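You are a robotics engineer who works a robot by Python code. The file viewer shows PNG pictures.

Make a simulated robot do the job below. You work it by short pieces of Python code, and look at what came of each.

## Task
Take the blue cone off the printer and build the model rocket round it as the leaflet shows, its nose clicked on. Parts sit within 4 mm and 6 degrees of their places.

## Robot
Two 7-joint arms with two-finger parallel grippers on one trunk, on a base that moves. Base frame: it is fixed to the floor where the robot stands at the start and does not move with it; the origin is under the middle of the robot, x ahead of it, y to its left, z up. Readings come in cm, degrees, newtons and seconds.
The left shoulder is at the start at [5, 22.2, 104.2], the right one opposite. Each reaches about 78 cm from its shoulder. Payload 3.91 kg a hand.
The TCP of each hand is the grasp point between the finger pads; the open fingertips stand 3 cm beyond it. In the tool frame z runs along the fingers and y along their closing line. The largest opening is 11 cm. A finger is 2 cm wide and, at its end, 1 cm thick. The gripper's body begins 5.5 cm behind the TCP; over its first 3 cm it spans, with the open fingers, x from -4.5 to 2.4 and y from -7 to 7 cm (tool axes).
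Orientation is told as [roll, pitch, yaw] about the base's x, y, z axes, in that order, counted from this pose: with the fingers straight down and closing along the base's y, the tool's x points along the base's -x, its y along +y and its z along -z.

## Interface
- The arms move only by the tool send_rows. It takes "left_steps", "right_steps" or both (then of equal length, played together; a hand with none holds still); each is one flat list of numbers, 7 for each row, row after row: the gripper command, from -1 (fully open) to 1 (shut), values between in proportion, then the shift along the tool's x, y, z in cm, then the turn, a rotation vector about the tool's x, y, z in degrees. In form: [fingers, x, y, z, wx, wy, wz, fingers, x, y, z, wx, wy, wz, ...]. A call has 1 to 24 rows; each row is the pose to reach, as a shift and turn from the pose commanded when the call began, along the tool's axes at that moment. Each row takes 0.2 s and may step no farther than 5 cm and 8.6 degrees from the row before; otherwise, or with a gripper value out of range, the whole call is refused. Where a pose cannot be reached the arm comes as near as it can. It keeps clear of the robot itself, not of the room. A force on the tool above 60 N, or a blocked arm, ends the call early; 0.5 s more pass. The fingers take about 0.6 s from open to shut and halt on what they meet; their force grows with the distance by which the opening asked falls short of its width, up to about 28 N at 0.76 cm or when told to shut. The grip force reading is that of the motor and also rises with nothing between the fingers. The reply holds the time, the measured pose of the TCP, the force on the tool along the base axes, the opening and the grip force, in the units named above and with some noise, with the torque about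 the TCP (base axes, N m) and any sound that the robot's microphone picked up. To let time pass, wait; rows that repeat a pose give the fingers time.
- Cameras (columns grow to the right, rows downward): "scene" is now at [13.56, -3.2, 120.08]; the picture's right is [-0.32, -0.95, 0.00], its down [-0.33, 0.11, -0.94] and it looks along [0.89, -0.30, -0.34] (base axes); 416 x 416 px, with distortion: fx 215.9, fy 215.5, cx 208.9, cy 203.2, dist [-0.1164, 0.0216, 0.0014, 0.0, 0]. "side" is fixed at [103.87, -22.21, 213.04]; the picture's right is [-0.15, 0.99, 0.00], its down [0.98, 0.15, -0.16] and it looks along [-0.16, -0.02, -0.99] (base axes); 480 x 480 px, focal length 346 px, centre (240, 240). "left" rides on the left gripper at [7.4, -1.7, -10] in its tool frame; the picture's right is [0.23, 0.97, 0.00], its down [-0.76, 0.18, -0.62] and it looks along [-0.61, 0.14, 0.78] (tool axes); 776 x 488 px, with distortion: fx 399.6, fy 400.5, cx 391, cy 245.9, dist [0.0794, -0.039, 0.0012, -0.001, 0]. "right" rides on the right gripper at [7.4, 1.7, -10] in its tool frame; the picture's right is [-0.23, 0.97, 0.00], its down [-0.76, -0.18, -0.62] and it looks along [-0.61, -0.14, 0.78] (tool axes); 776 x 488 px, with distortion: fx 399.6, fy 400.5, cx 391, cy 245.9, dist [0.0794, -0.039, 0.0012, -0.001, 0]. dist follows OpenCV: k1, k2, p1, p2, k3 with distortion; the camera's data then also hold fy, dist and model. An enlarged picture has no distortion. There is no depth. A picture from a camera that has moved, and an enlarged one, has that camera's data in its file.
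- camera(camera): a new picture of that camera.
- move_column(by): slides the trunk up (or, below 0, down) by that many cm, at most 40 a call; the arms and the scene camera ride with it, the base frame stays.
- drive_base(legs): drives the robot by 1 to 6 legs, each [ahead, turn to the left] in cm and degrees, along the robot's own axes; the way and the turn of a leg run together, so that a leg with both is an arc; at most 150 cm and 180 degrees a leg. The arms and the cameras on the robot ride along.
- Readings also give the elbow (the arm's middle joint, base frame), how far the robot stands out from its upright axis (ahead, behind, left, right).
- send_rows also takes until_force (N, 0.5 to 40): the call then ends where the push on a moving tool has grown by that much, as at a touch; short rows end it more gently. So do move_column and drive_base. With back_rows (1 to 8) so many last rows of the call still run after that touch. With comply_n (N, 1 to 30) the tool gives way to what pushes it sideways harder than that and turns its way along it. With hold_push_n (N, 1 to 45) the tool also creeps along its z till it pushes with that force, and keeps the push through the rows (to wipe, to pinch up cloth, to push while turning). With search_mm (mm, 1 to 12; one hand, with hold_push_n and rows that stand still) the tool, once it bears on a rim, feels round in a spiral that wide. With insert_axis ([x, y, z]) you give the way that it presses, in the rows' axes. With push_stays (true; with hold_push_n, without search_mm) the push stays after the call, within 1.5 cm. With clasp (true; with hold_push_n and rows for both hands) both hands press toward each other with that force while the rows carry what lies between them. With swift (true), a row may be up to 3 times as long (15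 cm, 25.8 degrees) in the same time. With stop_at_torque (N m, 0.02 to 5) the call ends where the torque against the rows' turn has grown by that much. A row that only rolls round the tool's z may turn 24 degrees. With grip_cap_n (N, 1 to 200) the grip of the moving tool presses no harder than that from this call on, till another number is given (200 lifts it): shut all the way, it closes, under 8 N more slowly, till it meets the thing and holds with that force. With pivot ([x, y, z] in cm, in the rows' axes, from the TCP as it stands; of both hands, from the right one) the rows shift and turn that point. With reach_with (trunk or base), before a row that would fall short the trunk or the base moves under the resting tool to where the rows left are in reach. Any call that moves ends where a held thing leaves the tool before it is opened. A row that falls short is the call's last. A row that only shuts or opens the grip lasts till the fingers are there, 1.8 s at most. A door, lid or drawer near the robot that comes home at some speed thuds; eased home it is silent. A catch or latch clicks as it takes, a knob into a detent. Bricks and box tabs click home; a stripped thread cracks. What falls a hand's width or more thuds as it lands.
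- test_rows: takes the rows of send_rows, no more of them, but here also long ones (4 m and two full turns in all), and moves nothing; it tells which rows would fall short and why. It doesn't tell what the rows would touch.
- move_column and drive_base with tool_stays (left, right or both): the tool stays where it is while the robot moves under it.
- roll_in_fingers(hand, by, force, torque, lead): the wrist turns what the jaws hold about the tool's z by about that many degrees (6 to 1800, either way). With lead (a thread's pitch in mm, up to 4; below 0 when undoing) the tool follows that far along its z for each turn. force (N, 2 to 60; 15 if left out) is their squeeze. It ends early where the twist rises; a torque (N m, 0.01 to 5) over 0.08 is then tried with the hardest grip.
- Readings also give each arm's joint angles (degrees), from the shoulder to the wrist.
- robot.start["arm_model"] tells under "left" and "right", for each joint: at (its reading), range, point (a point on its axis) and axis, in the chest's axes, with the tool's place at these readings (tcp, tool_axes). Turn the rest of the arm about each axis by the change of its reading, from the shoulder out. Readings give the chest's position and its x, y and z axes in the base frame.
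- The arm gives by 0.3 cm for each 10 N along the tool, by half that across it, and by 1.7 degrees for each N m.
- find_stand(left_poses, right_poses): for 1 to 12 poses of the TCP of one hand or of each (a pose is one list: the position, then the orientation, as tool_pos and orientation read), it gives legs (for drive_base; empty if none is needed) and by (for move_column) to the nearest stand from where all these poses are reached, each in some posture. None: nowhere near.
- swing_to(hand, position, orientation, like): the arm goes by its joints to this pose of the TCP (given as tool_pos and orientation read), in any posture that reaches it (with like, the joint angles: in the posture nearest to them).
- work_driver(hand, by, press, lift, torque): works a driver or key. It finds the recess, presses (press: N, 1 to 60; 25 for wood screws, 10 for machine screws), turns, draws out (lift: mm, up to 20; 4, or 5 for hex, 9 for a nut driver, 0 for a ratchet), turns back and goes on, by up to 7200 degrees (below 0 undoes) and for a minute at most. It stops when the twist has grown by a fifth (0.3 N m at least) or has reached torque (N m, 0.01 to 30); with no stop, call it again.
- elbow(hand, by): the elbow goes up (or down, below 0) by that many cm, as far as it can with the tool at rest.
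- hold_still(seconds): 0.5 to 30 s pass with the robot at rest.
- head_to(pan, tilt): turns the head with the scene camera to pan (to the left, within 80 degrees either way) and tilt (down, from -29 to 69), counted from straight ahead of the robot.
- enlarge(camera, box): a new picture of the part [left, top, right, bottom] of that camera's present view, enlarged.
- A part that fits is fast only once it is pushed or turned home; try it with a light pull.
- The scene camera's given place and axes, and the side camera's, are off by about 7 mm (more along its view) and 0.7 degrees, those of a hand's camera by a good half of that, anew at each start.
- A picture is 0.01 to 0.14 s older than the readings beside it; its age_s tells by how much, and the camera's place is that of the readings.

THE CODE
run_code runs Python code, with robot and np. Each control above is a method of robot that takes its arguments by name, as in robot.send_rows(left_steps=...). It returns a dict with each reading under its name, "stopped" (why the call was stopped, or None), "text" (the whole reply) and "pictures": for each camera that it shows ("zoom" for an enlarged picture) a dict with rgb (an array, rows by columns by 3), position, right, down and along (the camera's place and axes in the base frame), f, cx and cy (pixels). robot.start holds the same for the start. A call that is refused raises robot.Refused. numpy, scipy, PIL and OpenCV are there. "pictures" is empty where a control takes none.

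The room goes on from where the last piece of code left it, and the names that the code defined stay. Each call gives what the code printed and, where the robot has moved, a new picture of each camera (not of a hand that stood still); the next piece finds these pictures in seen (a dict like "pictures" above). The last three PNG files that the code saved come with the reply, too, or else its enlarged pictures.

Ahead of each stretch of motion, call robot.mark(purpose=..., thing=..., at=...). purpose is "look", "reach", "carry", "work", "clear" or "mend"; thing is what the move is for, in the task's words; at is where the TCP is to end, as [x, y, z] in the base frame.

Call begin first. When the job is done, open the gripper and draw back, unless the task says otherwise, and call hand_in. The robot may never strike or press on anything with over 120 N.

Request:
begin()

```text
The code runs in /workdir/runs/start0.
t: 0.0
left_tool_pos: [27.84, -2.95, 121.12]
left_orientation: [-0.2, 0.0, 0.1]
left_wrist_force: [0.8, -0.6, 0.1]
left_torque: [0.02, 0.0, -0.06]
left_opening: 11.0
left_grip_force: 0.1
left_joint angles: [137.1, 4.0, -74.7, 73.5, -45.4, 115.2, -93.2]
left_elbow: [25.07, 22.25, 126.42]
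right_tool_pos: [31.54, -34.31, 120.72]
right_orientation: [0.1, 0.1, 0.1]
right_wrist_force: [-0.1, 0.9, -0.2]
right_torque: [0.02, -0.01, 0.02]
right_opening: 11.0
right_grip_force: 0.0
right_joint angles: [-1.8, 135.4, 33.7, 84.9, -41.6, 115.2, -158.6]
right_elbow: [7.16, -42.05, 126.16]
trunk travel left (down, up): [-28.4, 19.8]
robot x, y, heading: [0.01, -0.05, 0.0]
stands out: [36.0, 29.3, 29.3, 49.5]
chest position: [-0.04, -0.04, 104.17]
chest axes: [[1.0, 0.0, 0.0], [0.0, 1.0, 0.0], [0.0, 0.0, 1.0]]
head pan, tilt: [-18.5, 20.1]
at 0 s; pictures: scene, right, left, side
```

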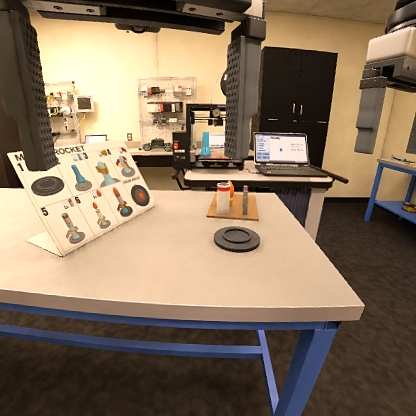

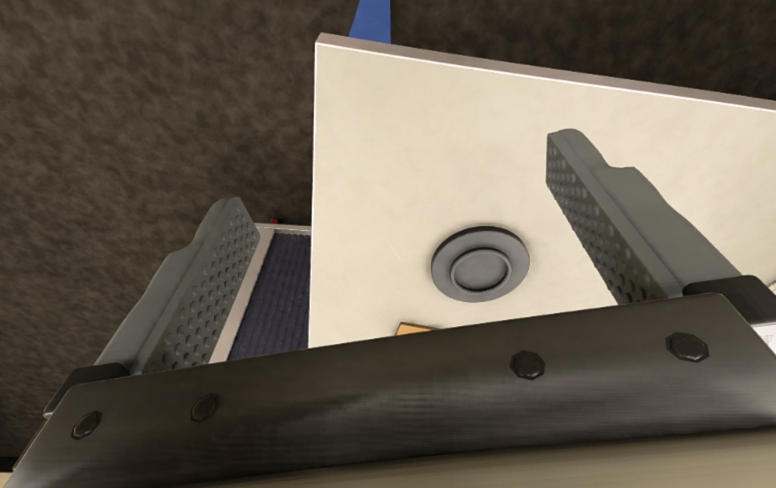

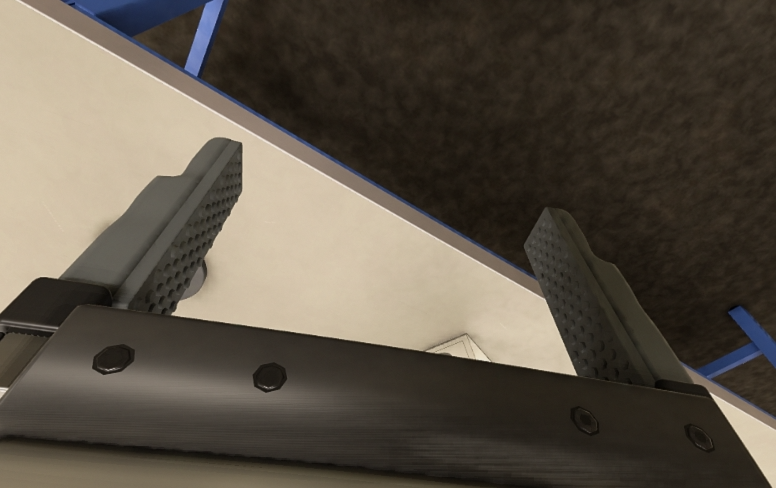

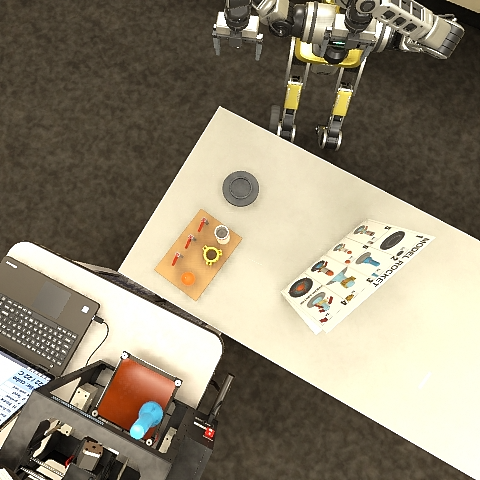

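```python
from PIL import Image
import cv2, json
def sv(p,name,scale=1):
    im=Image.fromarray(p['rgb'] if isinstance(p,dict) else p)
    if scale!=1: im=im.resize((int(im.width*scale),int(im.height*scale)),Image.LANCZOS)
    im.save(name)
print(robot.start.keys())
print(robot.start['text'] if 'text' in robot.start else '')
r=robot.enlarge(camera='scene',box=[0,130,170,270]); z1=r['pictures']['zoom']; print({k:v for k,v in z1.items() if k!='rgb'}, z1['rgb'].shape)
r=robot.enlarge(camera='side',box=[270,200,450,345]); z2=r['pictures']['zoom']
r=robot.enlarge(camera='side',box=[140,160,280,310]); z3=r['pictures']['zoom']
sv(z1,'a.png');sv(z2,'b.png');sv(z3,'c.png')
print(robot.start['arm_model'])
```

```text
dict_keys(['stopped', 'text', 't', 'left_tool_pos', 'left_orientation', 'left_wrist_force', 'left_torque', 'left_opening', 'left_grip_force', 'left_joint angles', 'left_elbow', 'right_tool_pos', 'right_orientation', 'right_wrist_force', 'right_torque', 'right_opening', 'right_grip_force', 'right_joint angles', 'right_elbow', 'trunk travel left (down, up)', 'robot x, y, heading', 'stands out', 'chest position', 'chest axes', 'head pan, tilt', 'pictures', 'arm_model'])
t: 0.0
left_tool_pos: [27.84, -2.95, 121.12]
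left_orientation: [-0.2, 0.0, 0.1]
left_wrist_force: [0.8, -0.6, 0.1]
left_torque: [0.02, 0.0, -0.06]
left_opening: 11.0
left_grip_force: 0.1
left_joint angles: [137.1, 4.0, -74.7, 73.5, -45.4, 115.2, -93.2]
left_elbow: [25.07, 22.25, 126.42]
right_tool_pos: [31.54, -34.31, 120.72]
right_orientation: [0.1, 0.1, 0.1]
right_wrist_force: [-0.1, 0.9, -0.2]
right_torque: [0.02, -0.01, 0.02]
right_opening: 11.0
right_grip_force: 0.0
right_joint angles: [-1.8, 135.4, 33.7, 84.9, -41.6, 115.2, -158.6]
right_elbow: [7.16, -42.05, 126.16]
trunk travel left (down, up): [-28.4, 19.8]
robot x, y, heading: [0.01, -0.05, 0.0]
stands out: [36.0, 29.3, 29.3, 49.5]
chest position: [-0.04, -0.04, 104.17]
chest axes: [[1.0, 0.0, 0.0], [0.0, 1.0, 0.0], [0.0, 0.0, 1.0]]
head pan, tilt: [-18.5, 20.1]
{'position': array([ 13.56,  -3.2 , 120.08]), 'right': array([-0.3172, -0.9483,  0.    ]), 'down': array([-0.3252,  0.1088, -0.9394]), 'along': array([ 0.8908, -0.298 , -0.3429]), 'f': 453.2, 'cx': 497.8, 'cy': 216.9, 'age_s': 0.031} (416, 416, 3)
{'left': {'at': [137.09, 3.98, -74.69, 73.49, -45.39, 115.16, -93.19], 'range': [[-66.0, 170.0], [-23.0, 147.0], [-147.0, 147.0], [2.0, 144.0], [-164.0, 164.0], [-115.0, 115.0], [-172.0, 172.0]], 'point': [[5.0, 15.78, 0.0], [5.0, 22.22, 0.0], [11.06, 22.84, 6.52], [24.92, 22.37, 22.2], [26.78, 14.73, 27.41], [27.78, -2.95, 35.77], [27.79, -2.96, 30.27]], 'axis': [[0.0, -1.0, 0.0], [-0.7324, 0.0, 0.6809], [-0.6792, -0.0695, -0.7306], [0.7189, -0.2634, -0.6433], [-0.0514, 0.9028, -0.4271], [0.9984, 0.0571, 0.0006], [-0.0007, 0.002, 1.0]], 'slides': [False, False, False, False, False, False, False], 'tcp': [27.8, -2.99, 16.77], 'tool_axes': [[-1.0, -0.0015, -0.0007], [-0.0015, 1.0, -0.002], [0.0007, -0.002, -1.0]]}, 'right': {'at': [-1.79, 135.39, 33.72, 84.9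, -41.62, 115.16, -158.59], 'range': [[-66.0, 170.0], [-23.0, 147.0], [-147.0, 147.0], [2.0, 144.0], [-164.0, 164.0], [-115.0, 115.0], [-172.0, 172.0]], 'point': [[5.0, -15.78, 0.0], [5.0, -22.22, 0.0], [5.2, -28.49, 6.35], [7.35, -42.33, 21.9], [15.01, -40.75, 27.18], [31.5, -34.26, 35.51], [31.5, -34.26, 30.01]], 'axis': [[0.0, -1.0, 0.0], [-0.9995, 0.0, 0.0313], [0.0223, -0.7023, 0.7115], [-0.5366, 0.5921, 0.6012], [0.8422, 0.3312, 0.4254], [-0.3661, 0.9306, 0.0002], [0.0002, 0.0002, -1.0]], 'slides': [False, False, False, False, False, False, False], 'tcp': [31.5, -34.26, 16.51], 'tool_axes': [[-1.0, -0.0012, -0.0002], [-0.0012, 1.0, 0.0002], [0.0002, 0.0002, -1.0]]}}
at 0 s; pictures: a.png, b.png, c.png
```

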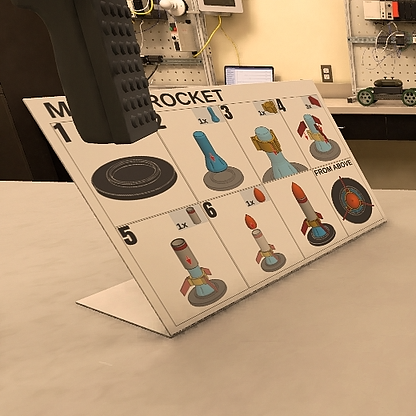

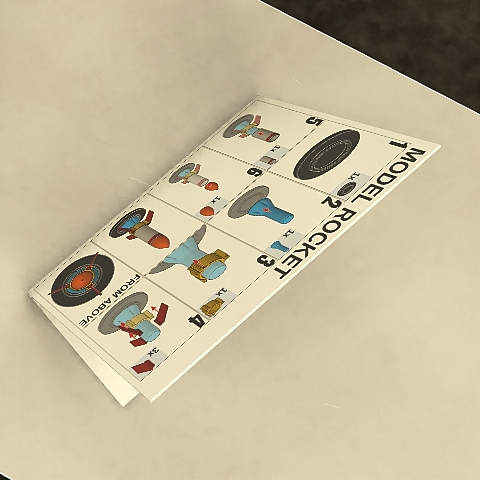

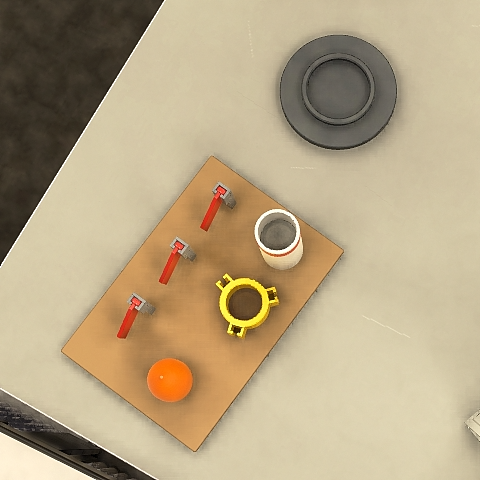

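```python
def zoom(cam,box): return robot.enlarge(camera=cam,box=box)['pictures']['zoom']
a=zoom('side',[335,215,415,295]); b=zoom('side',[280,255,360,335]); c=zoom('side',[315,215,385,285])
sv(np.rot90(a['rgb'],1).copy(),'a.png',2);sv(np.rot90(b['rgb'],1).copy(),'b.png',2);sv(np.rot90(c['rgb'],1).copy(),'c.png',2)
```

```text
at 0 s; pictures: a.png, b.png, c.png
```

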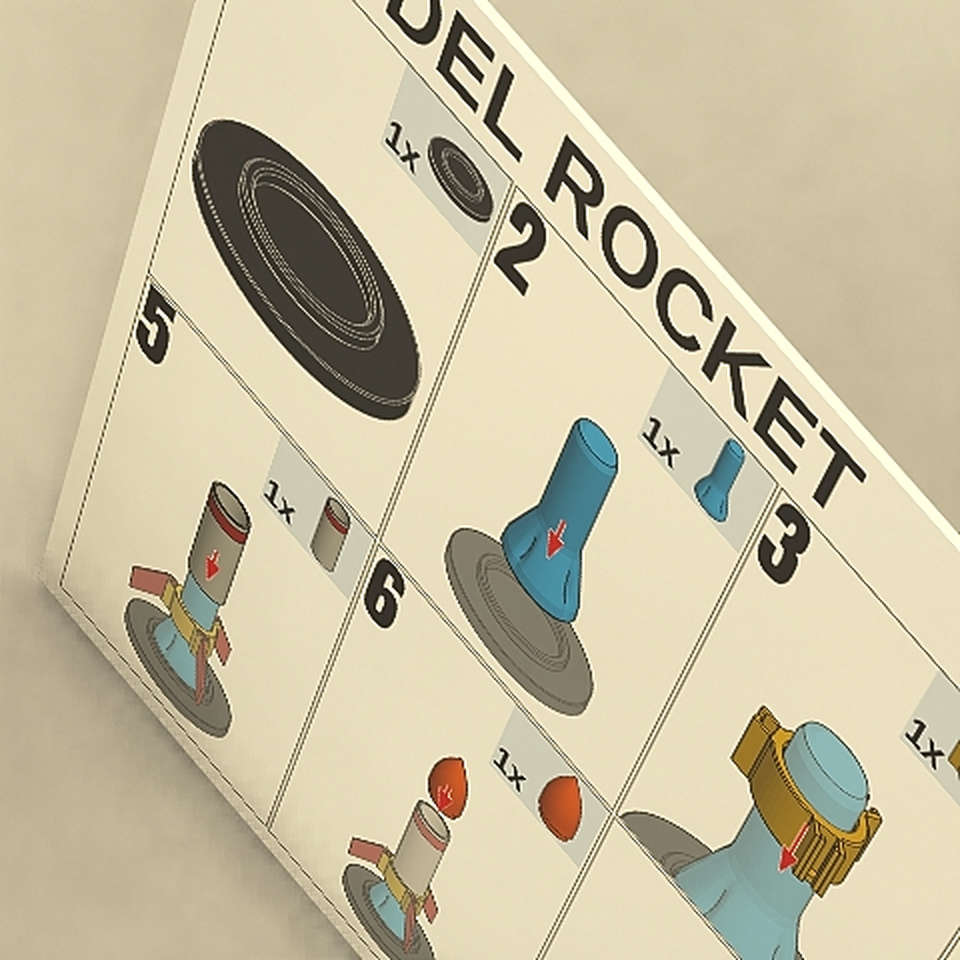

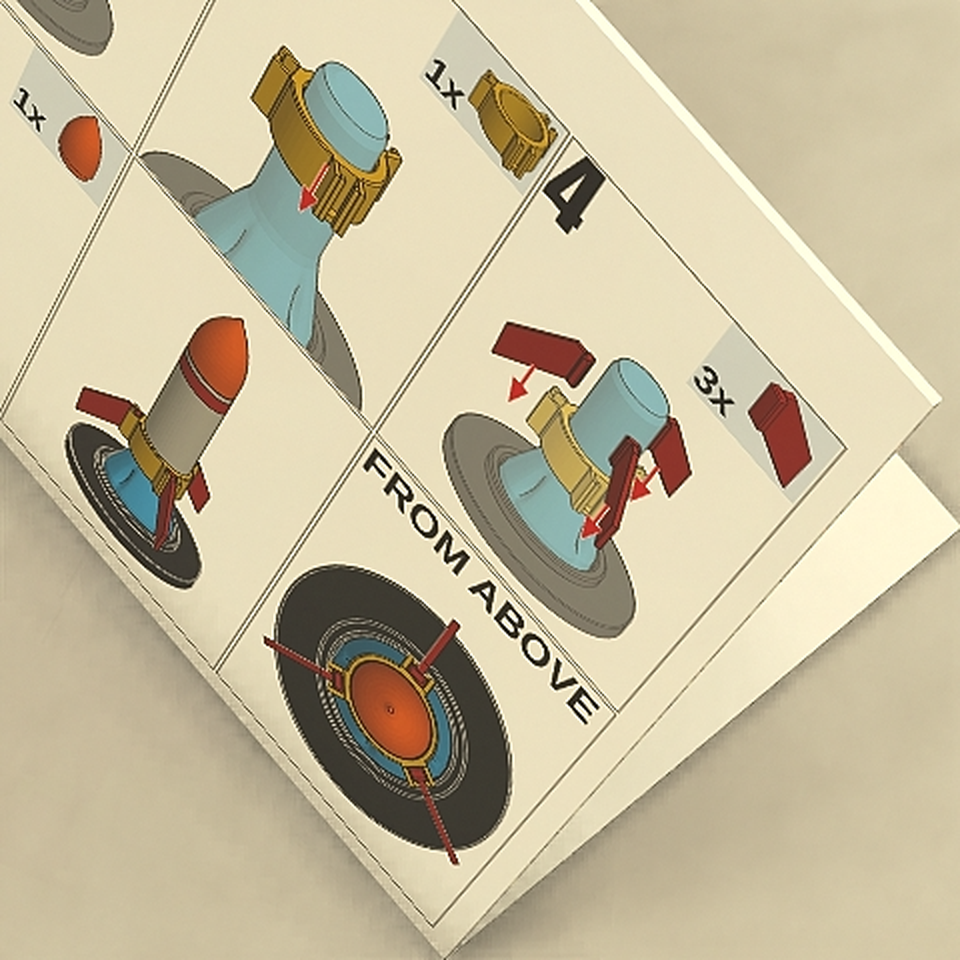

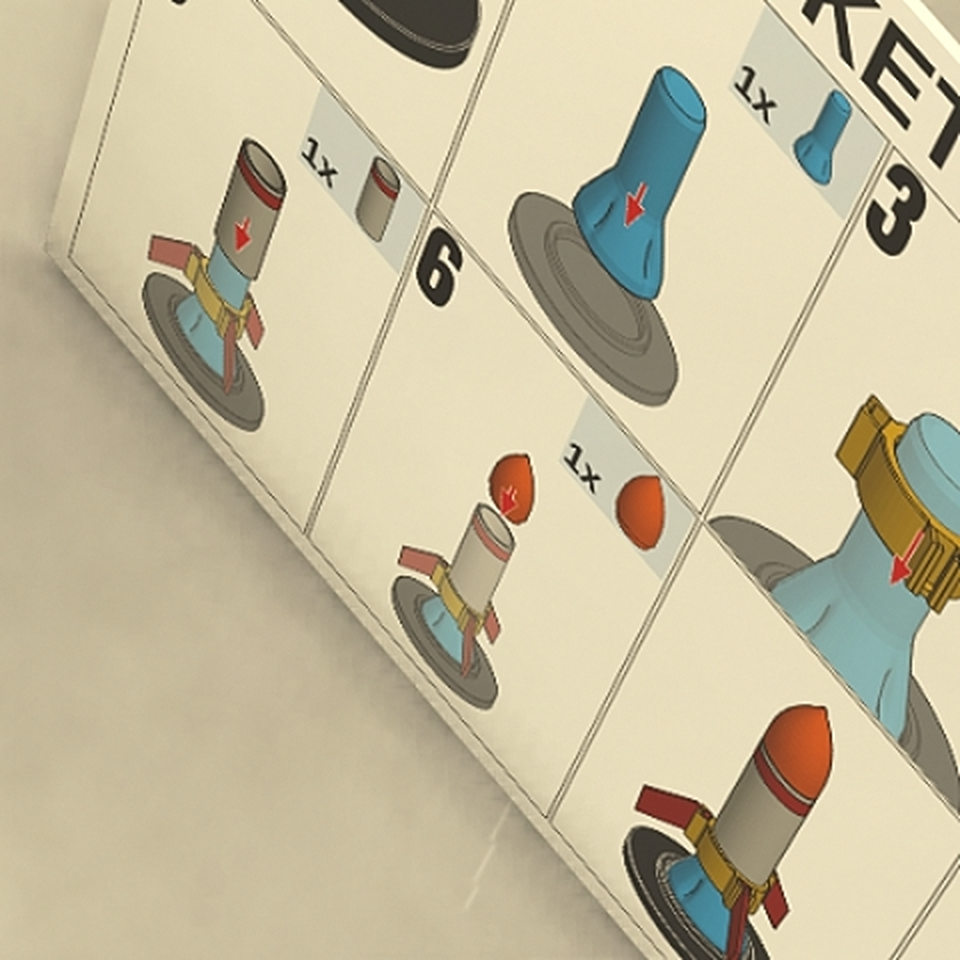

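```python
a=zoom('scene',[60,145,130,215]); b=zoom('scene',[50,190,120,260]); c=zoom('scene',[95,145,165,235])
sv(a,'a.png',2);sv(b,'b.png',2);sv(c,'c.png',2)
```

```text
at 0 s; pictures: a.png, b.png, c.png
```

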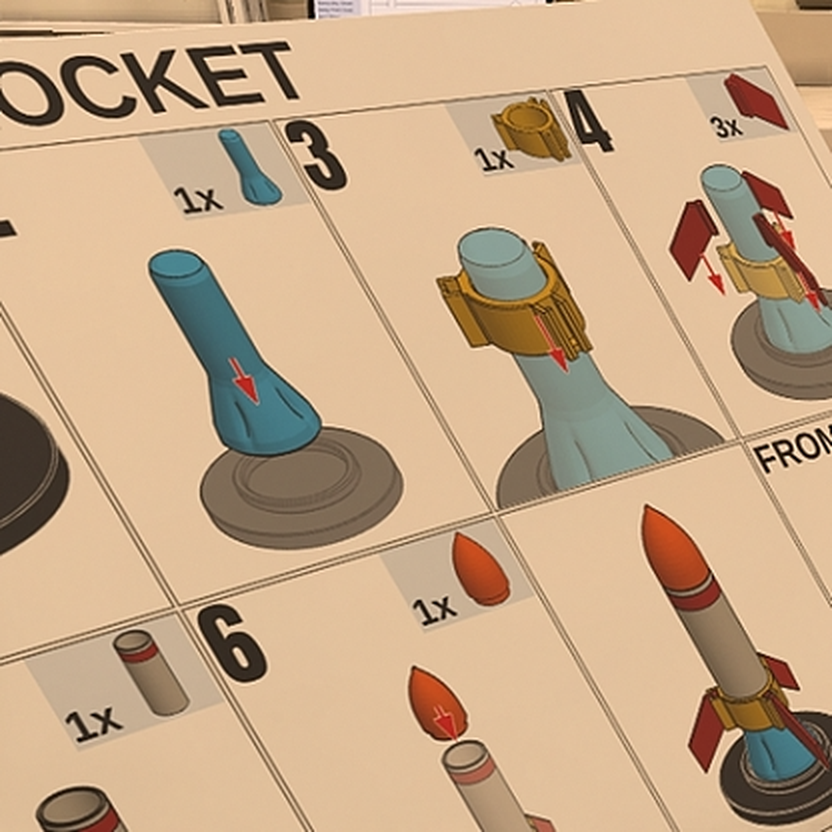

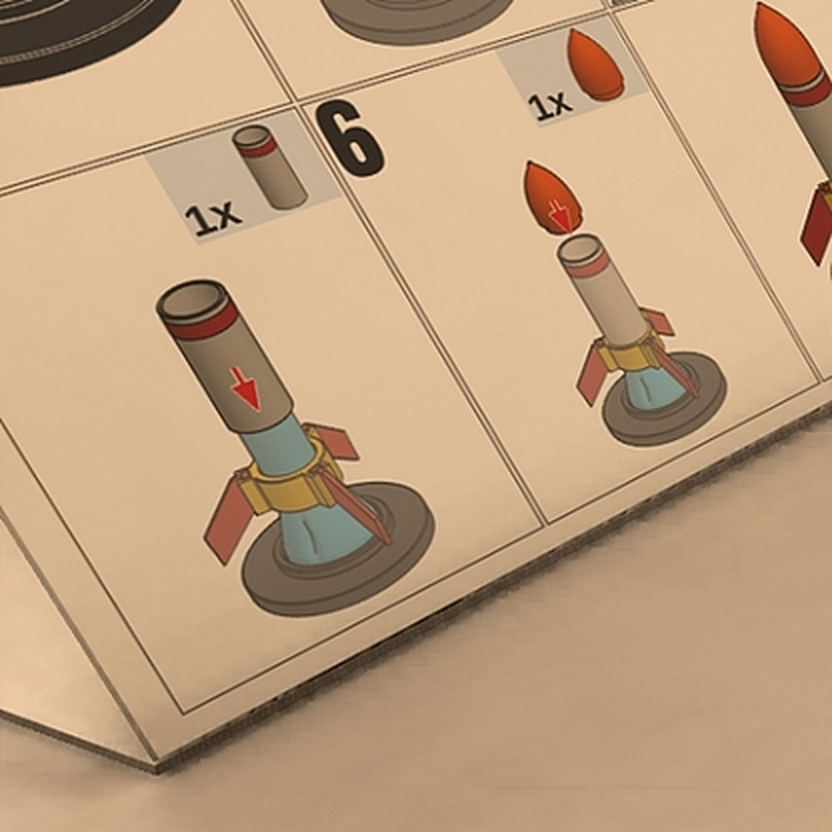

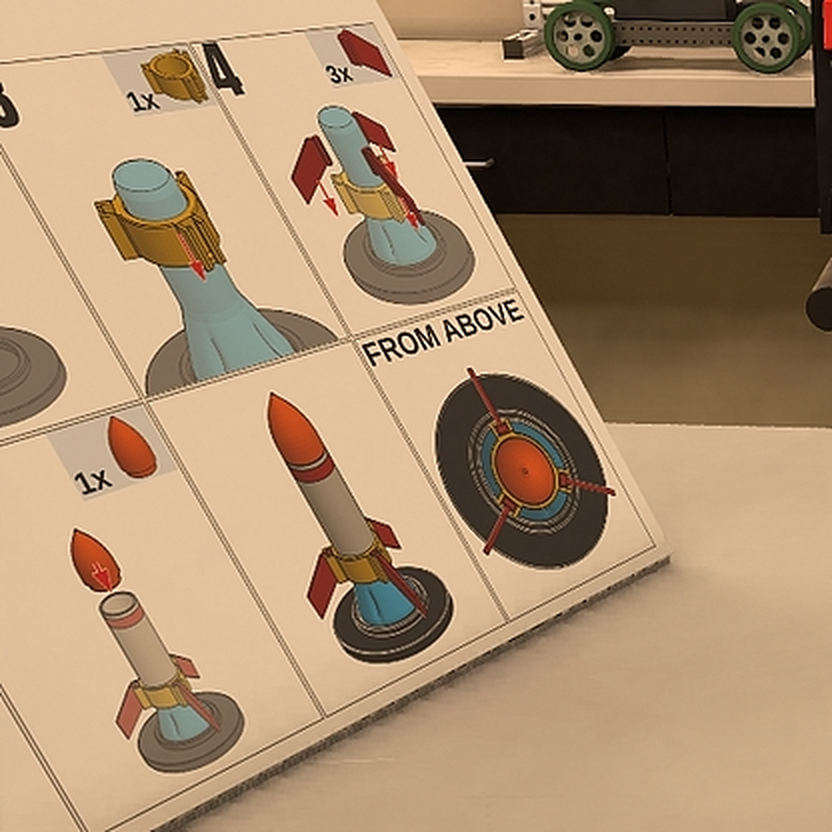

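```python
A=zoom('scene',[195,175,270,255]); B=zoom('scene',[165,95,265,195]); C=zoom('side',[80,340,230,480])
sv(A,'a.png',2);sv(B,'b.png',2);sv(C,'c.png',2)
```

```text
at 0 s; pictures: a.png, b.png, c.png
```

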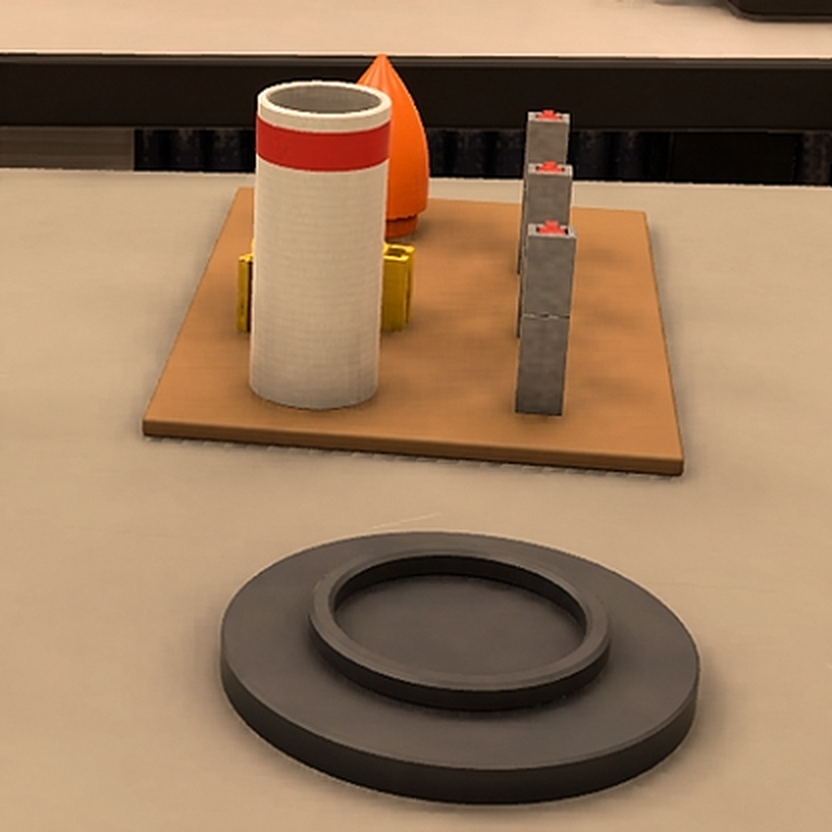

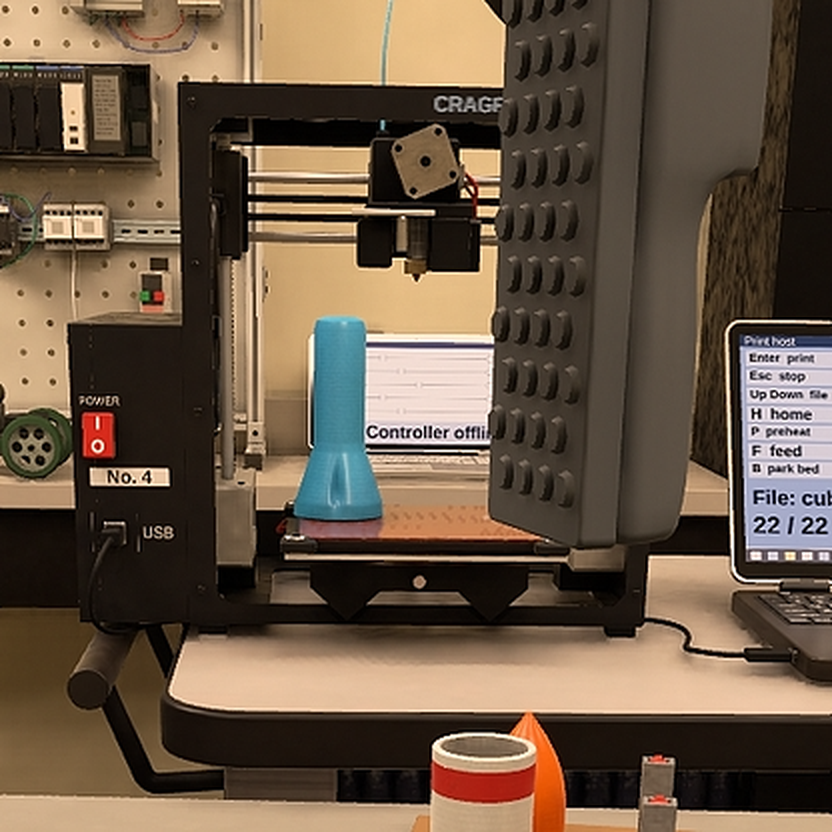

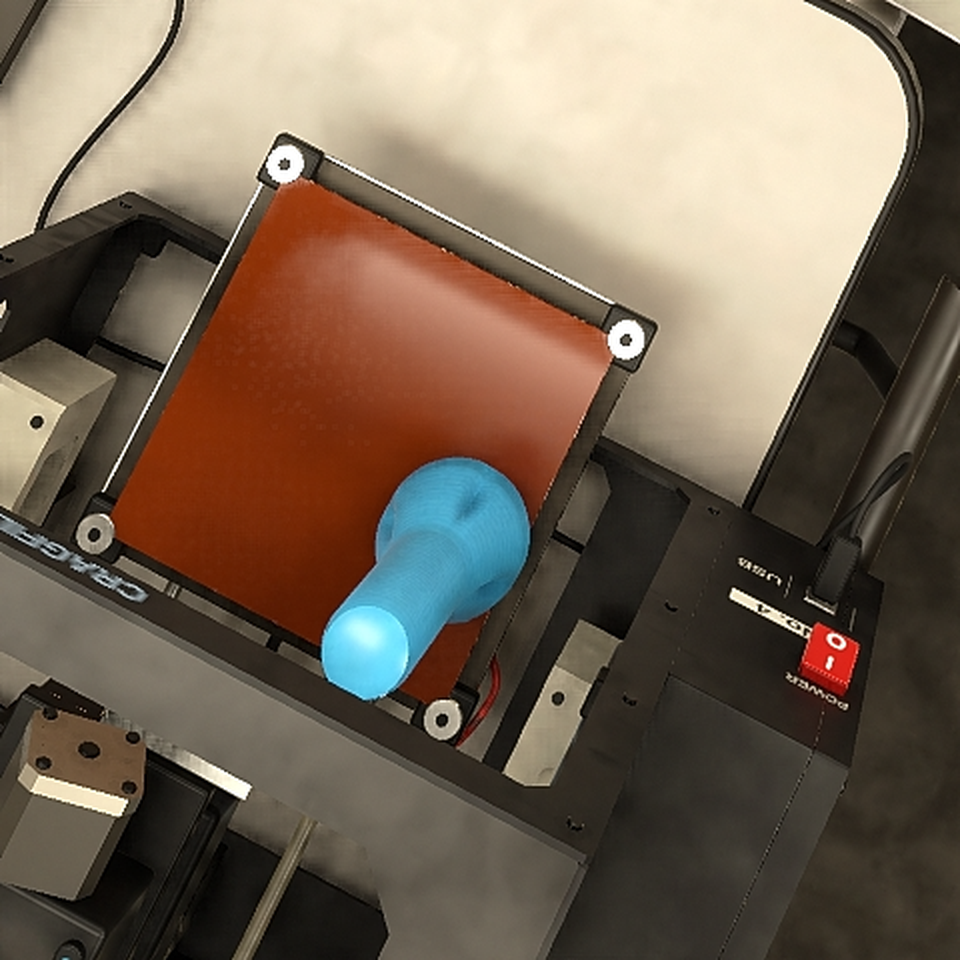

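```python
D=zoom('side',[160,210,240,290]); E=zoom('scene',[245,120,325,190]); F=zoom('scene',[205,175,255,225])
sv(D,'a.png',2);sv(E,'b.png',2);sv(F,'c.png',2)
```

```text
at 0 s; pictures: a.png, b.png, c.png
```

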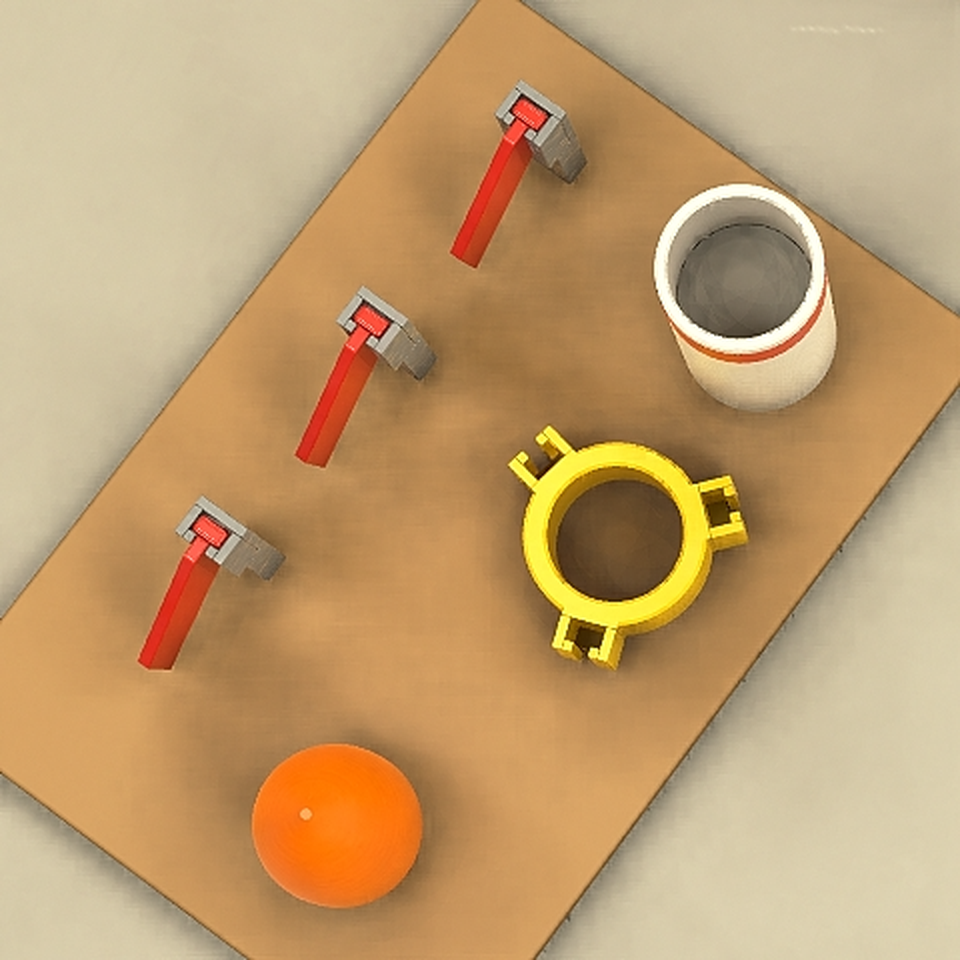

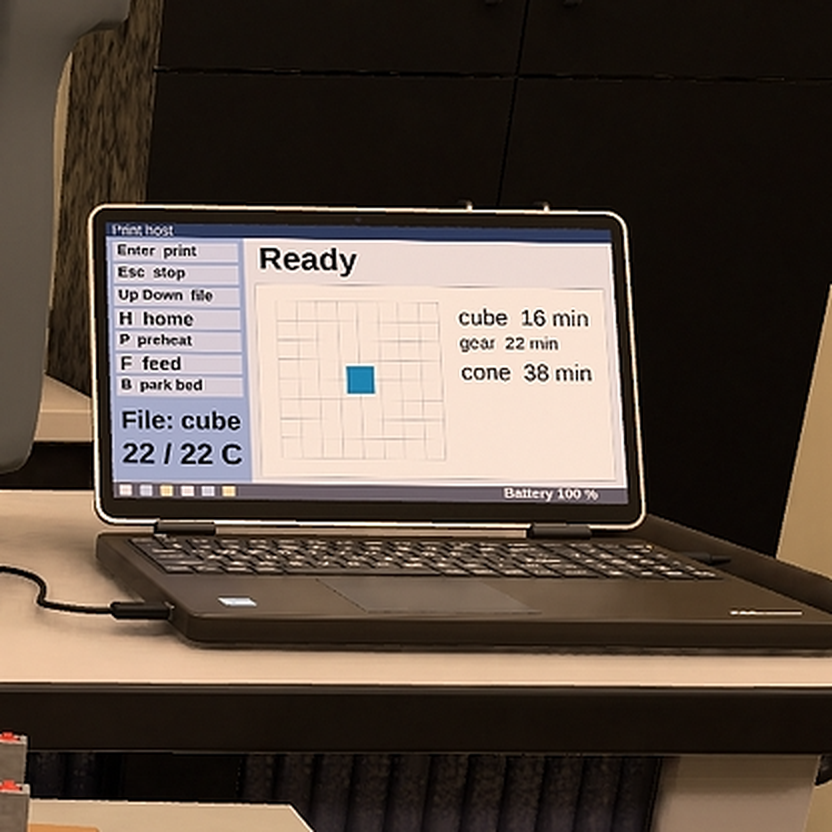

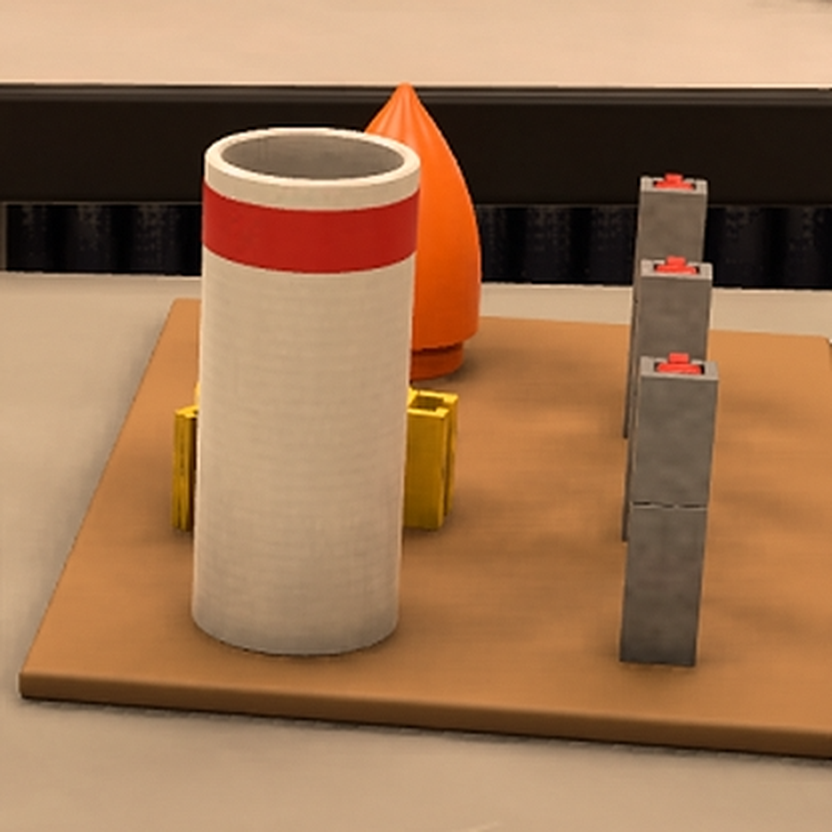

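```python
from scipy.spatial.transform import Rotation as Rot
np.set_printoptions(precision=2,suppress=True,linewidth=160)
def ray(p,u,v,s=1):
    u=u/s;v=v/s
    if 'dist' in p and p.get('dist') is not None:
        K=np.array([[p['f'],0,p['cx']],[0,p.get('fy',p['f']),p['cy']],[0,0,1.]])
        x,y=cv2.undistortPointsIter(np.array([[[u,v]]],float),K,np.array(p['dist'],float),None,None,(3,100,1e-9))[0,0]
    else:
        x=(u-p['cx'])/p['f'];y=(v-p['cy'])/p['f']
    d=np.array(p['right'])*x+np.array(p['down'])*y+np.array(p['along'])
    return np.array(p['position'],float),d/np.linalg.norm(d)
def onz(p,u,v,z,s=1):
    o,d=ray(p,u,v,s); return o+d*(z-o[2])/d[2]
def tri(*rs):
    A_=np.zeros((3,3));b=np.zeros(3)
    for o,d in rs:
        M=np.eye(3)-np.outer(d,d);A_+=M;b+=M@o
    x=np.linalg.solve(A_,b)
    return x,[round(float(np.linalg.norm(np.cross(x-o,d))),2) for o,d in rs]
def proj(p,X,s=1):
    X=np.atleast_2d(X)-np.array(p['position'])
    c=np.stack([X@np.array(p['right']),X@np.array(p['down']),X@np.array(p['along'])],1)
    x=c[:,0]/c[:,2];y=c[:,1]/c[:,2]
    if p.get('dist') is not None:
        k1,k2,p1,p2,k3=p['dist'];r2=x*x+y*y;k=1+k1*r2+k2*r2**2+k3*r2**3
        x,y=x*k+2*p1*x*y+p2*(r2+2*x*x), y*k+p1*(r2+2*y*y)+2*p2*x*y
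    return np.stack([p['f']*x+p['cx'],p.get('fy',p['f'])*y+p['cy']],1)*s
P0=robot.start['pictures']
for k in P0: print(k,{a:b for a,b in P0[k].items() if a!='rgb'})
sc,sd=P0['scene'],P0['side']
print('table corner',tri(ray(sc,364,305),ray(sd,220,106),ray(P0['right'],316,42)))
print('table far corner',tri(ray(sc,275,193),ray(sd,118,272)))
print('stand',tri(ray(A,460,622,2),ray(z3,338,88),ray(P0['right'],481,270)))
print('tube top',tri(ray(F,312,154,2),ray(D,742,267,2)))
print('fin1',tri(ray(F,679,366,2),ray(D,530,114,2)))
print('fin2',tri(ray(F,676,268,2),ray(D,372,321,2)))
print('fin3',tri(ray(F,674,184,2),ray(D,210,530,2)))
print('nose tip',tri(ray(F,405,84,2),ray(D,306,814,2)))
print('cone top',tri(ray(B,340,319,2),ray(C,365,650,2)))
print('board c1',tri(ray(A,143,421,2),ray(z3,343,251)))
print('board c2',tri(ray(A,684,459,2),ray(z3,212,155)))
print('board c3',tri(ray(A,646,211,2),ray(z3,62,351)))
print('board c4',tri(ray(A,238,188,2),ray(z3,195,452)))
print('bed screw FL',tri(ray(B,298,538,2),ray(C,626,340,2)))
print('frame top left',tri(ray(B,179,83,2),ray(C,585,862,2)))
print('power', tri(ray(B,98,435,2),ray(C,830,657,2)))
```

```text
scene {'position': array([ 13.56,  -3.2 , 120.08]), 'right': array([-0.32, -0.95,  0.  ]), 'down': array([-0.33,  0.11, -0.94]), 'along': array([ 0.89, -0.3 , -0.34]), 'f': 215.9, 'cx': 208.9, 'cy': 203.2, 'fy': 215.5, 'dist': array([-0.12,  0.02,  0.  ,  0.  ,  0.  ]), 'model': 'radial', 'age_s': 0.031}
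right {'position': array([ 23.99, -32.66, 130.68]), 'right': array([ 0.23,  0.97, -0.  ]), 'down': array([ 0.76, -0.18,  0.62]), 'along': array([ 0.61, -0.14, -0.78]), 'f': 399.6, 'cx': 391.0, 'cy': 245.9, 'fy': 400.5, 'dist': array([ 0.08, -0.04,  0.  , -0.  ,  0.  ]), 'model': 'radial', 'age_s': 0.039}
left {'position': array([ 20.49,  -4.75, 131.17]), 'right': array([-0.23,  0.97, -0.  ]), 'down': array([0.76, 0.18, 0.62]), 'along': array([ 0.61,  0.14, -0.78]), 'f': 399.6, 'cx': 391.0, 'cy': 245.9, 'fy': 400.5, 'dist': array([ 0.08, -0.04,  0.  , -0.  ,  0.  ]), 'model': 'radial', 'age_s': 0.019}
side {'position': array([103.87, -22.21, 213.04]), 'right': array([-0.15,  0.99,  0.  ]), 'down': array([ 0.98,  0.15, -0.16]), 'along': array([-0.16, -0.02, -0.99]), 'f': 346.3, 'cx': 240.0, 'cy': 240.0, 'age_s': 0.041}
table corner (array([ 31.75, -41.41,  87.71]), [0.38, 0.6, 0.67])
table far corner (array([101.51, -67.58,  87.62]), [0.49, 0.49])
stand (array([ 63.95, -28.54,  89.09]), [0.62, 0.65, 0.65])
tube top (array([ 83.68, -31.82,  99.77]), [0.52, 0.52])
fin1 (array([ 79.37, -38.87,  95.48]), [0.46, 0.46])
fin2 (array([ 86.06, -42.33,  95.47]), [0.43, 0.43])
fin3 (array([ 92.72, -45.81,  95.48]), [0.39, 0.39])
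nose tip (array([100.29, -41.54,  96.69]), [0.41, 0.41])
cone top (array([141.76, -43.76, 116.71]), [0.38, 0.38])
board c1 (array([ 82.94, -24.94,  88.63]), [0.42, 0.42])
board c2 (array([ 73.96, -41.57,  88.56]), [0.46, 0.46])
board c3 (array([ 98.81, -54.43,  88.58]), [0.43, 0.43])
board c4 (array([107.67, -37.7 ,  88.77]), [0.36, 0.36])
bed screw FL (array([132.2 , -37.44, 102.22]), [0.43, 0.43])
frame top left (array([141.  , -31.88, 132.24]), [0.47, 0.47])
power (array([142.14, -25.34, 108.88]), [0.36, 0.36])
at 0 s; pictures: none, as the robot has not moved
```

```python
G=zoom('side',[200,0,400,200]); H=zoom('side',[0,200,280,480]); I=zoom('scene',[230,130,416,416])
sv(G,'a.png',2);sv(H,'b.png',2);sv(I,'c.png',2)
```

```text
at 0 s; pictures: a.png, b.png, c.png
```

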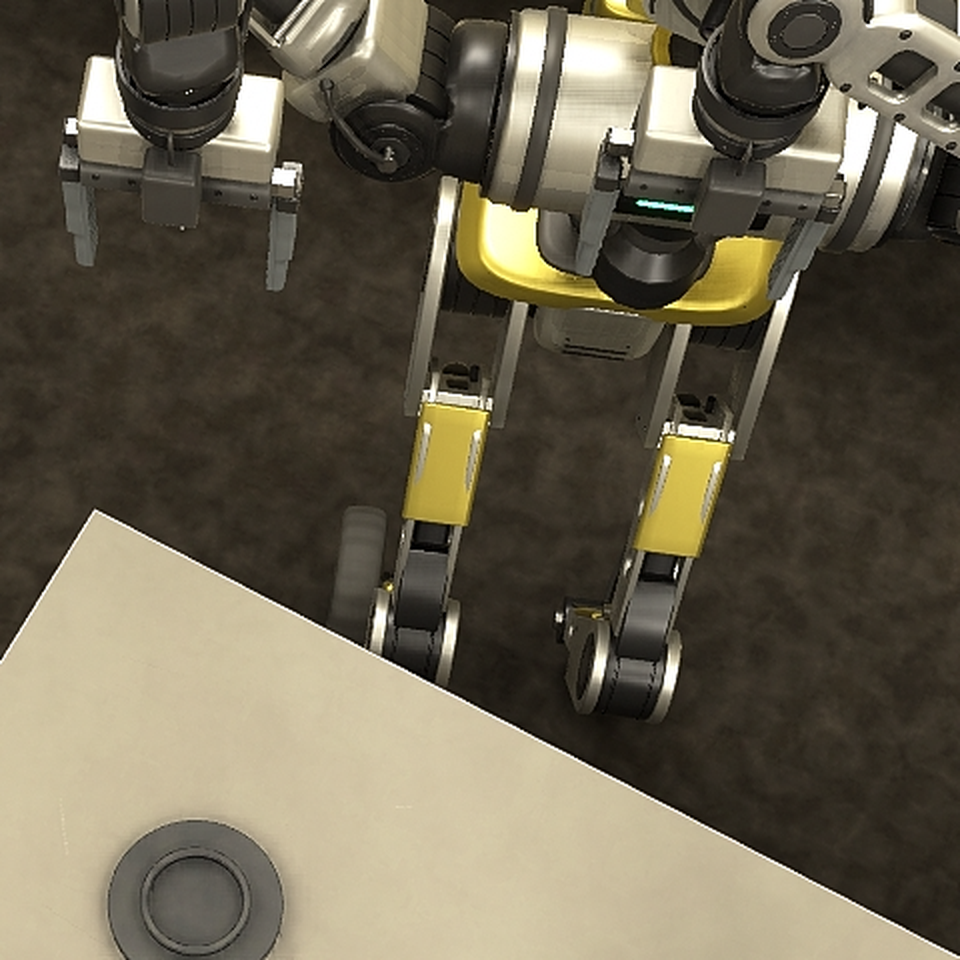

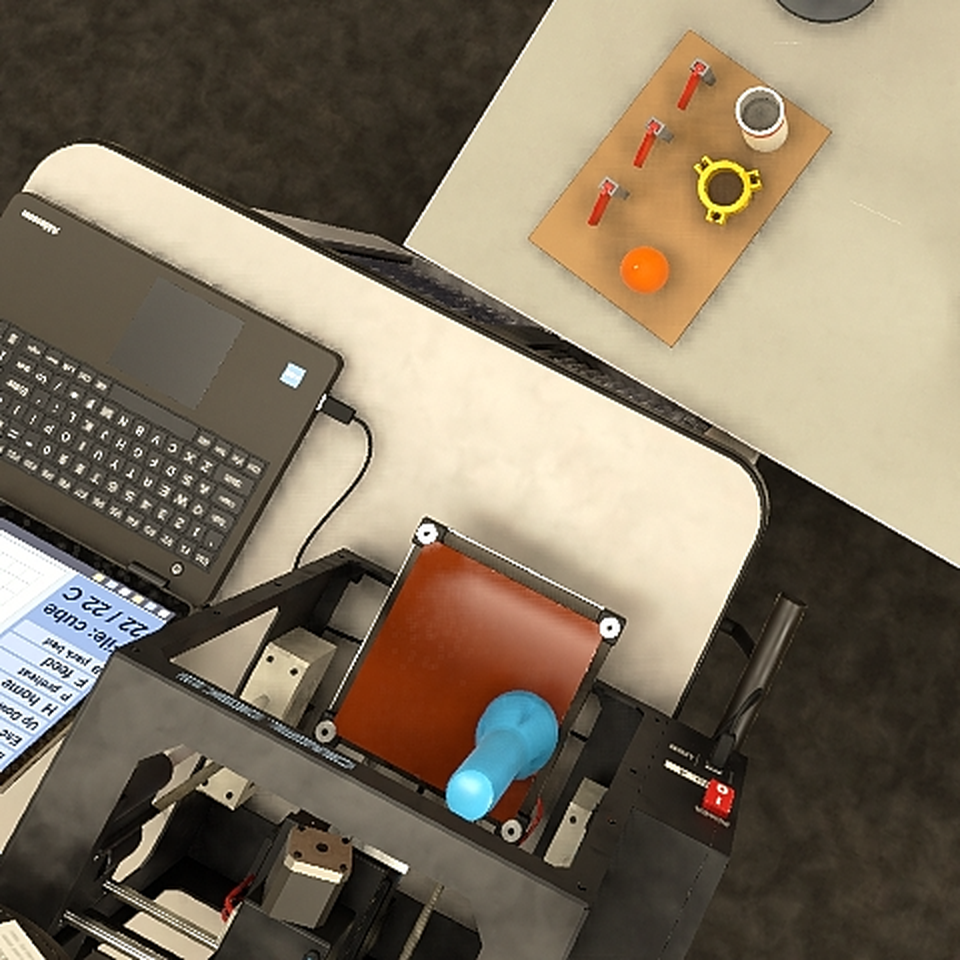

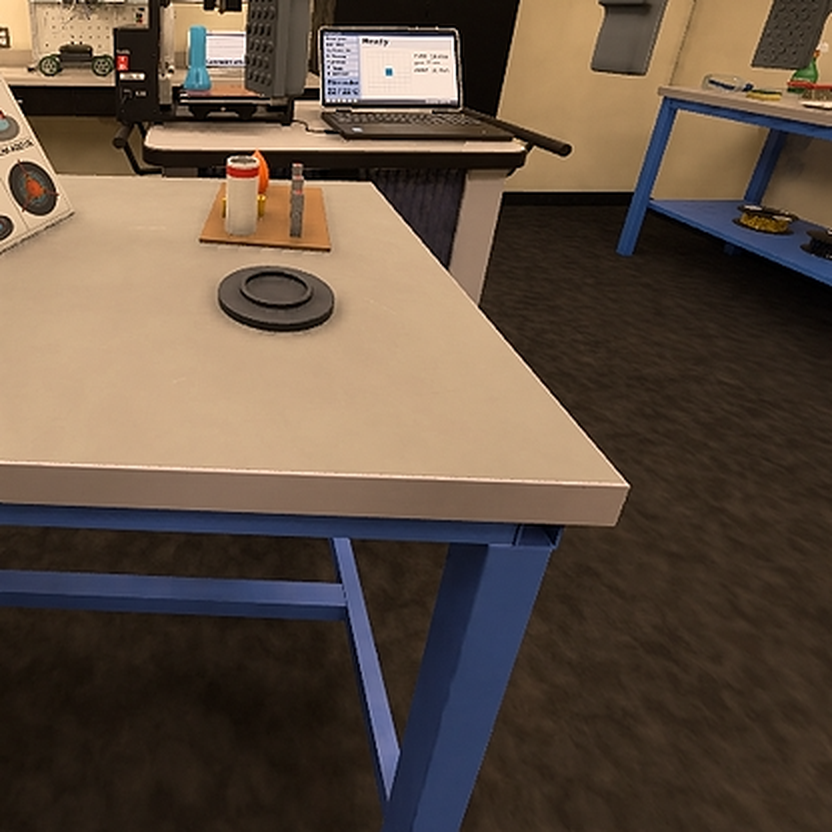

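```python
zt=87.7
p1=onz(sd,220,106,zt);p2=onz(sd,118,272,zt);p3=onz(sd,480,240,zt)
print(p1,p2,p3)
th=np.arctan2(*(p2-p1)[[1,0]]);print(np.degrees(th), np.degrees(np.arctan2(*(onz(G,960,957,zt,2)-onz(G,95,510,zt,2))[[1,0]])))
ea=np.array([np.cos(th),np.sin(th),0]);eb=np.array([-np.sin(th),np.cos(th),0])
def ab(X): X=np.array(X);return np.array([X@ea,X@eb,X[2]])
def xy(a,b,z=0): return a*ea+b*eb+np.array([0,0,z])
print('table',ab(p1),ab(p2))
for z in (20,30,40,50): print('knee',z,onz(G,630,720,z,2),onz(G,410,680,z,2))
print('wheel',onz(G,363,510,12,2),onz(G,340,560,20,2))
for z in (70,80,90): print('hip',z,onz(G,600,315,z,2),onz(G,590,358,z,2),onz(G,415,400,z-10,2))
print('laptop FL corner',ab(tri(ray(E,185,612,2),ray(H,343,358,2))[0]))
print('laptop sticker',tri(ray(E,237,601,2),ray(H,293,375,2)),ab(tri(ray(E,237,601,2),ray(H,293,375,2))[0]))
zc=95.5
for n,uv in dict(cartR=(25,185),cartF1=(110,142),cartF2=(720,440),cartL=(765,500),cartL2=(680,715),lapFR=(15,195),laphinge=(195,610)).items(): print(n,ab(onz(H,*uv,zc,2)))
print('frame foot R',ab(tri(ray(B,643,620,2),ray(H,347,549,2))[0]))
print('frame top left',ab([141.,-31.88,132.24]),'cone',ab([141.76,-43.76,116.71]))
print('frame top right',ab(onz(H,120,650,132.2,2)), 'frame top L',ab(onz(H,590,902,132.2,2)))
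print('motor',tri(ray(B,425,161,2),ray(C,89,750,2)),ab(tri(ray(B,425,161,2),ray(C,89,750,2))[0]))
for uv in [(626,340),(285,164),(95,535),(442,720)]: print('bed screw',ab(onz(C,*uv,102.2,2)))
# cone profile in plane
def onplane(p,u,v,X0,n,s=1):
    o,d=ray(p,u,v,s);return o+d*((np.array(X0)-o)@n)/(d@n)
Xc=np.array([141.76,-43.76,116.71])
for uv in [(340,317),(314,330),(366,330),(313,440),(365,440),(295,512),(383,512),(340,521)]: print(uv,ab(onplane(B,*uv,Xc,ea,2)))
Xf=np.array([141.,-31.88,132.24])
for uv in [(212,125),(214,590),(300,118),(183,323)]: print('frame',uv,ab(onplane(B,*uv,Xf,ea,2)))
print('nozzle',ab(onplane(B,416,280,xy(158,0),ea,2)))
print('laptop top',ab(onplane(E,95,205,xy(158,0),ea,2)),ab(onplane(E,625,212,xy(158,0),ea,2)))
print('handle',ab(onz(I,570,150,93,2)))
print('other table leg',onz(I,625,255,0,2),ab(onz(I,625,255,0,2)), ab(onz(I,830,330,0,2)))
for uv in [(345,590),(335,540),(395,760)]: print('rail',ab(onplane(I,*uv,p1+eb*6,eb,2)))
```

```text
[ 32.2  -40.92  87.7 ] [101.75 -67.1   87.7 ] [70.49 61.77 87.7 ]
-20.624437537087736 69.49292546153562
table [ 44.55 -26.95  87.7 ] [118.86 -26.95  87.7 ]
knee 20 [11.44 18.3  20.  ] [10.29 -9.1  20.  ]
knee 30 [16.23 16.21 30.  ] [15.13 -9.78 30.  ]
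knee 40 [21.02 14.11 40.  ] [ 19.98 -10.45  40.  ]
knee 50 [25.8  12.01 50.  ] [ 24.83 -11.13  50.  ]
wheel [-16.12 -17.66  12.  ] [ -4.22 -19.78  20.  ]
hip 70 [-4.72  0.64 70.  ] [-0.11  0.2  70.  ] [ -0.13 -15.15  60.  ]
hip 80 [ 2.87 -0.96 80.  ] [ 7.16 -1.37 80.  ] [  6.67 -15.61  70.  ]
hip 90 [10.46 -2.56 90.  ] [14.43 -2.94 90.  ] [ 13.46 -16.07  80.  ]
laptop FL corner [130.04 -23.8   95.48]
laptop sticker (array([115.58, -72.76,  95.31]), [0.23, 0.23]) [133.81 -27.39  95.31]
cartR [131.24 -60.61  95.5 ]
cartF1 [123.53 -55.7   95.5 ]
cartF2 [118.87  12.2   95.5 ]
cartL [121.61  18.74  95.5 ]
cartL2 [142.21  21.38  95.5 ]
lapFR [132.55 -60.9   95.5 ]
laphinge [156.48 -23.18  95.5 ]
frame foot R [145.05 -14.25  94.93]
frame top left [143.19  19.83 132.24] cone [148.09   8.98 116.71]
frame top right [144.81 -13.85 132.2 ] frame top L [142.8   20.26 132.2 ]
motor (array([142.14, -50.46, 127.63]), [0.42, 0.42]) [150.81   2.84 127.63]
bed screw [136.88  11.96 102.2 ]
bed screw [137.98  -6.46 102.2 ]
bed screw [156.45  -5.3  102.2 ]
bed screw [155.36  13.09 102.2 ]
(340, 317) [148.09   8.6  116.89]
(314, 330) [148.09  10.54 115.97]
(366, 330) [148.09   6.67 115.97]
(313, 440) [148.09  10.7  108.02]
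(365, 440) [148.09   6.74 108.03]
(295, 512) [148.09  12.15 102.62]
(383, 512) [148.09   5.35 102.65]
(340, 521) [148.09   8.67 101.95]
frame (212, 125) [143.19  17.16 129.59]
frame (214, 590) [143.19  17.99  97.42]
frame (300, 118) [143.19  11.05 130.02]
frame (183, 323) [143.19  19.65 116.59]
nozzle [158.     3.07 119.43]
laptop top [158.   -21.86 116.42] [158.   -55.99 116.03]
handle [125.73 -69.96  93.  ]
other table leg [ 186.84 -293.28    0.  ] [ 278.17 -208.67    0.  ] [ 208.65 -241.72    0.  ]
rail [ 82.48 -20.95  21.43]
rail [ 92.17 -20.95  21.6 ]
rail [ 55.07 -20.95  29.95]
at 0 s; pictures: none, as the robot has not moved
```

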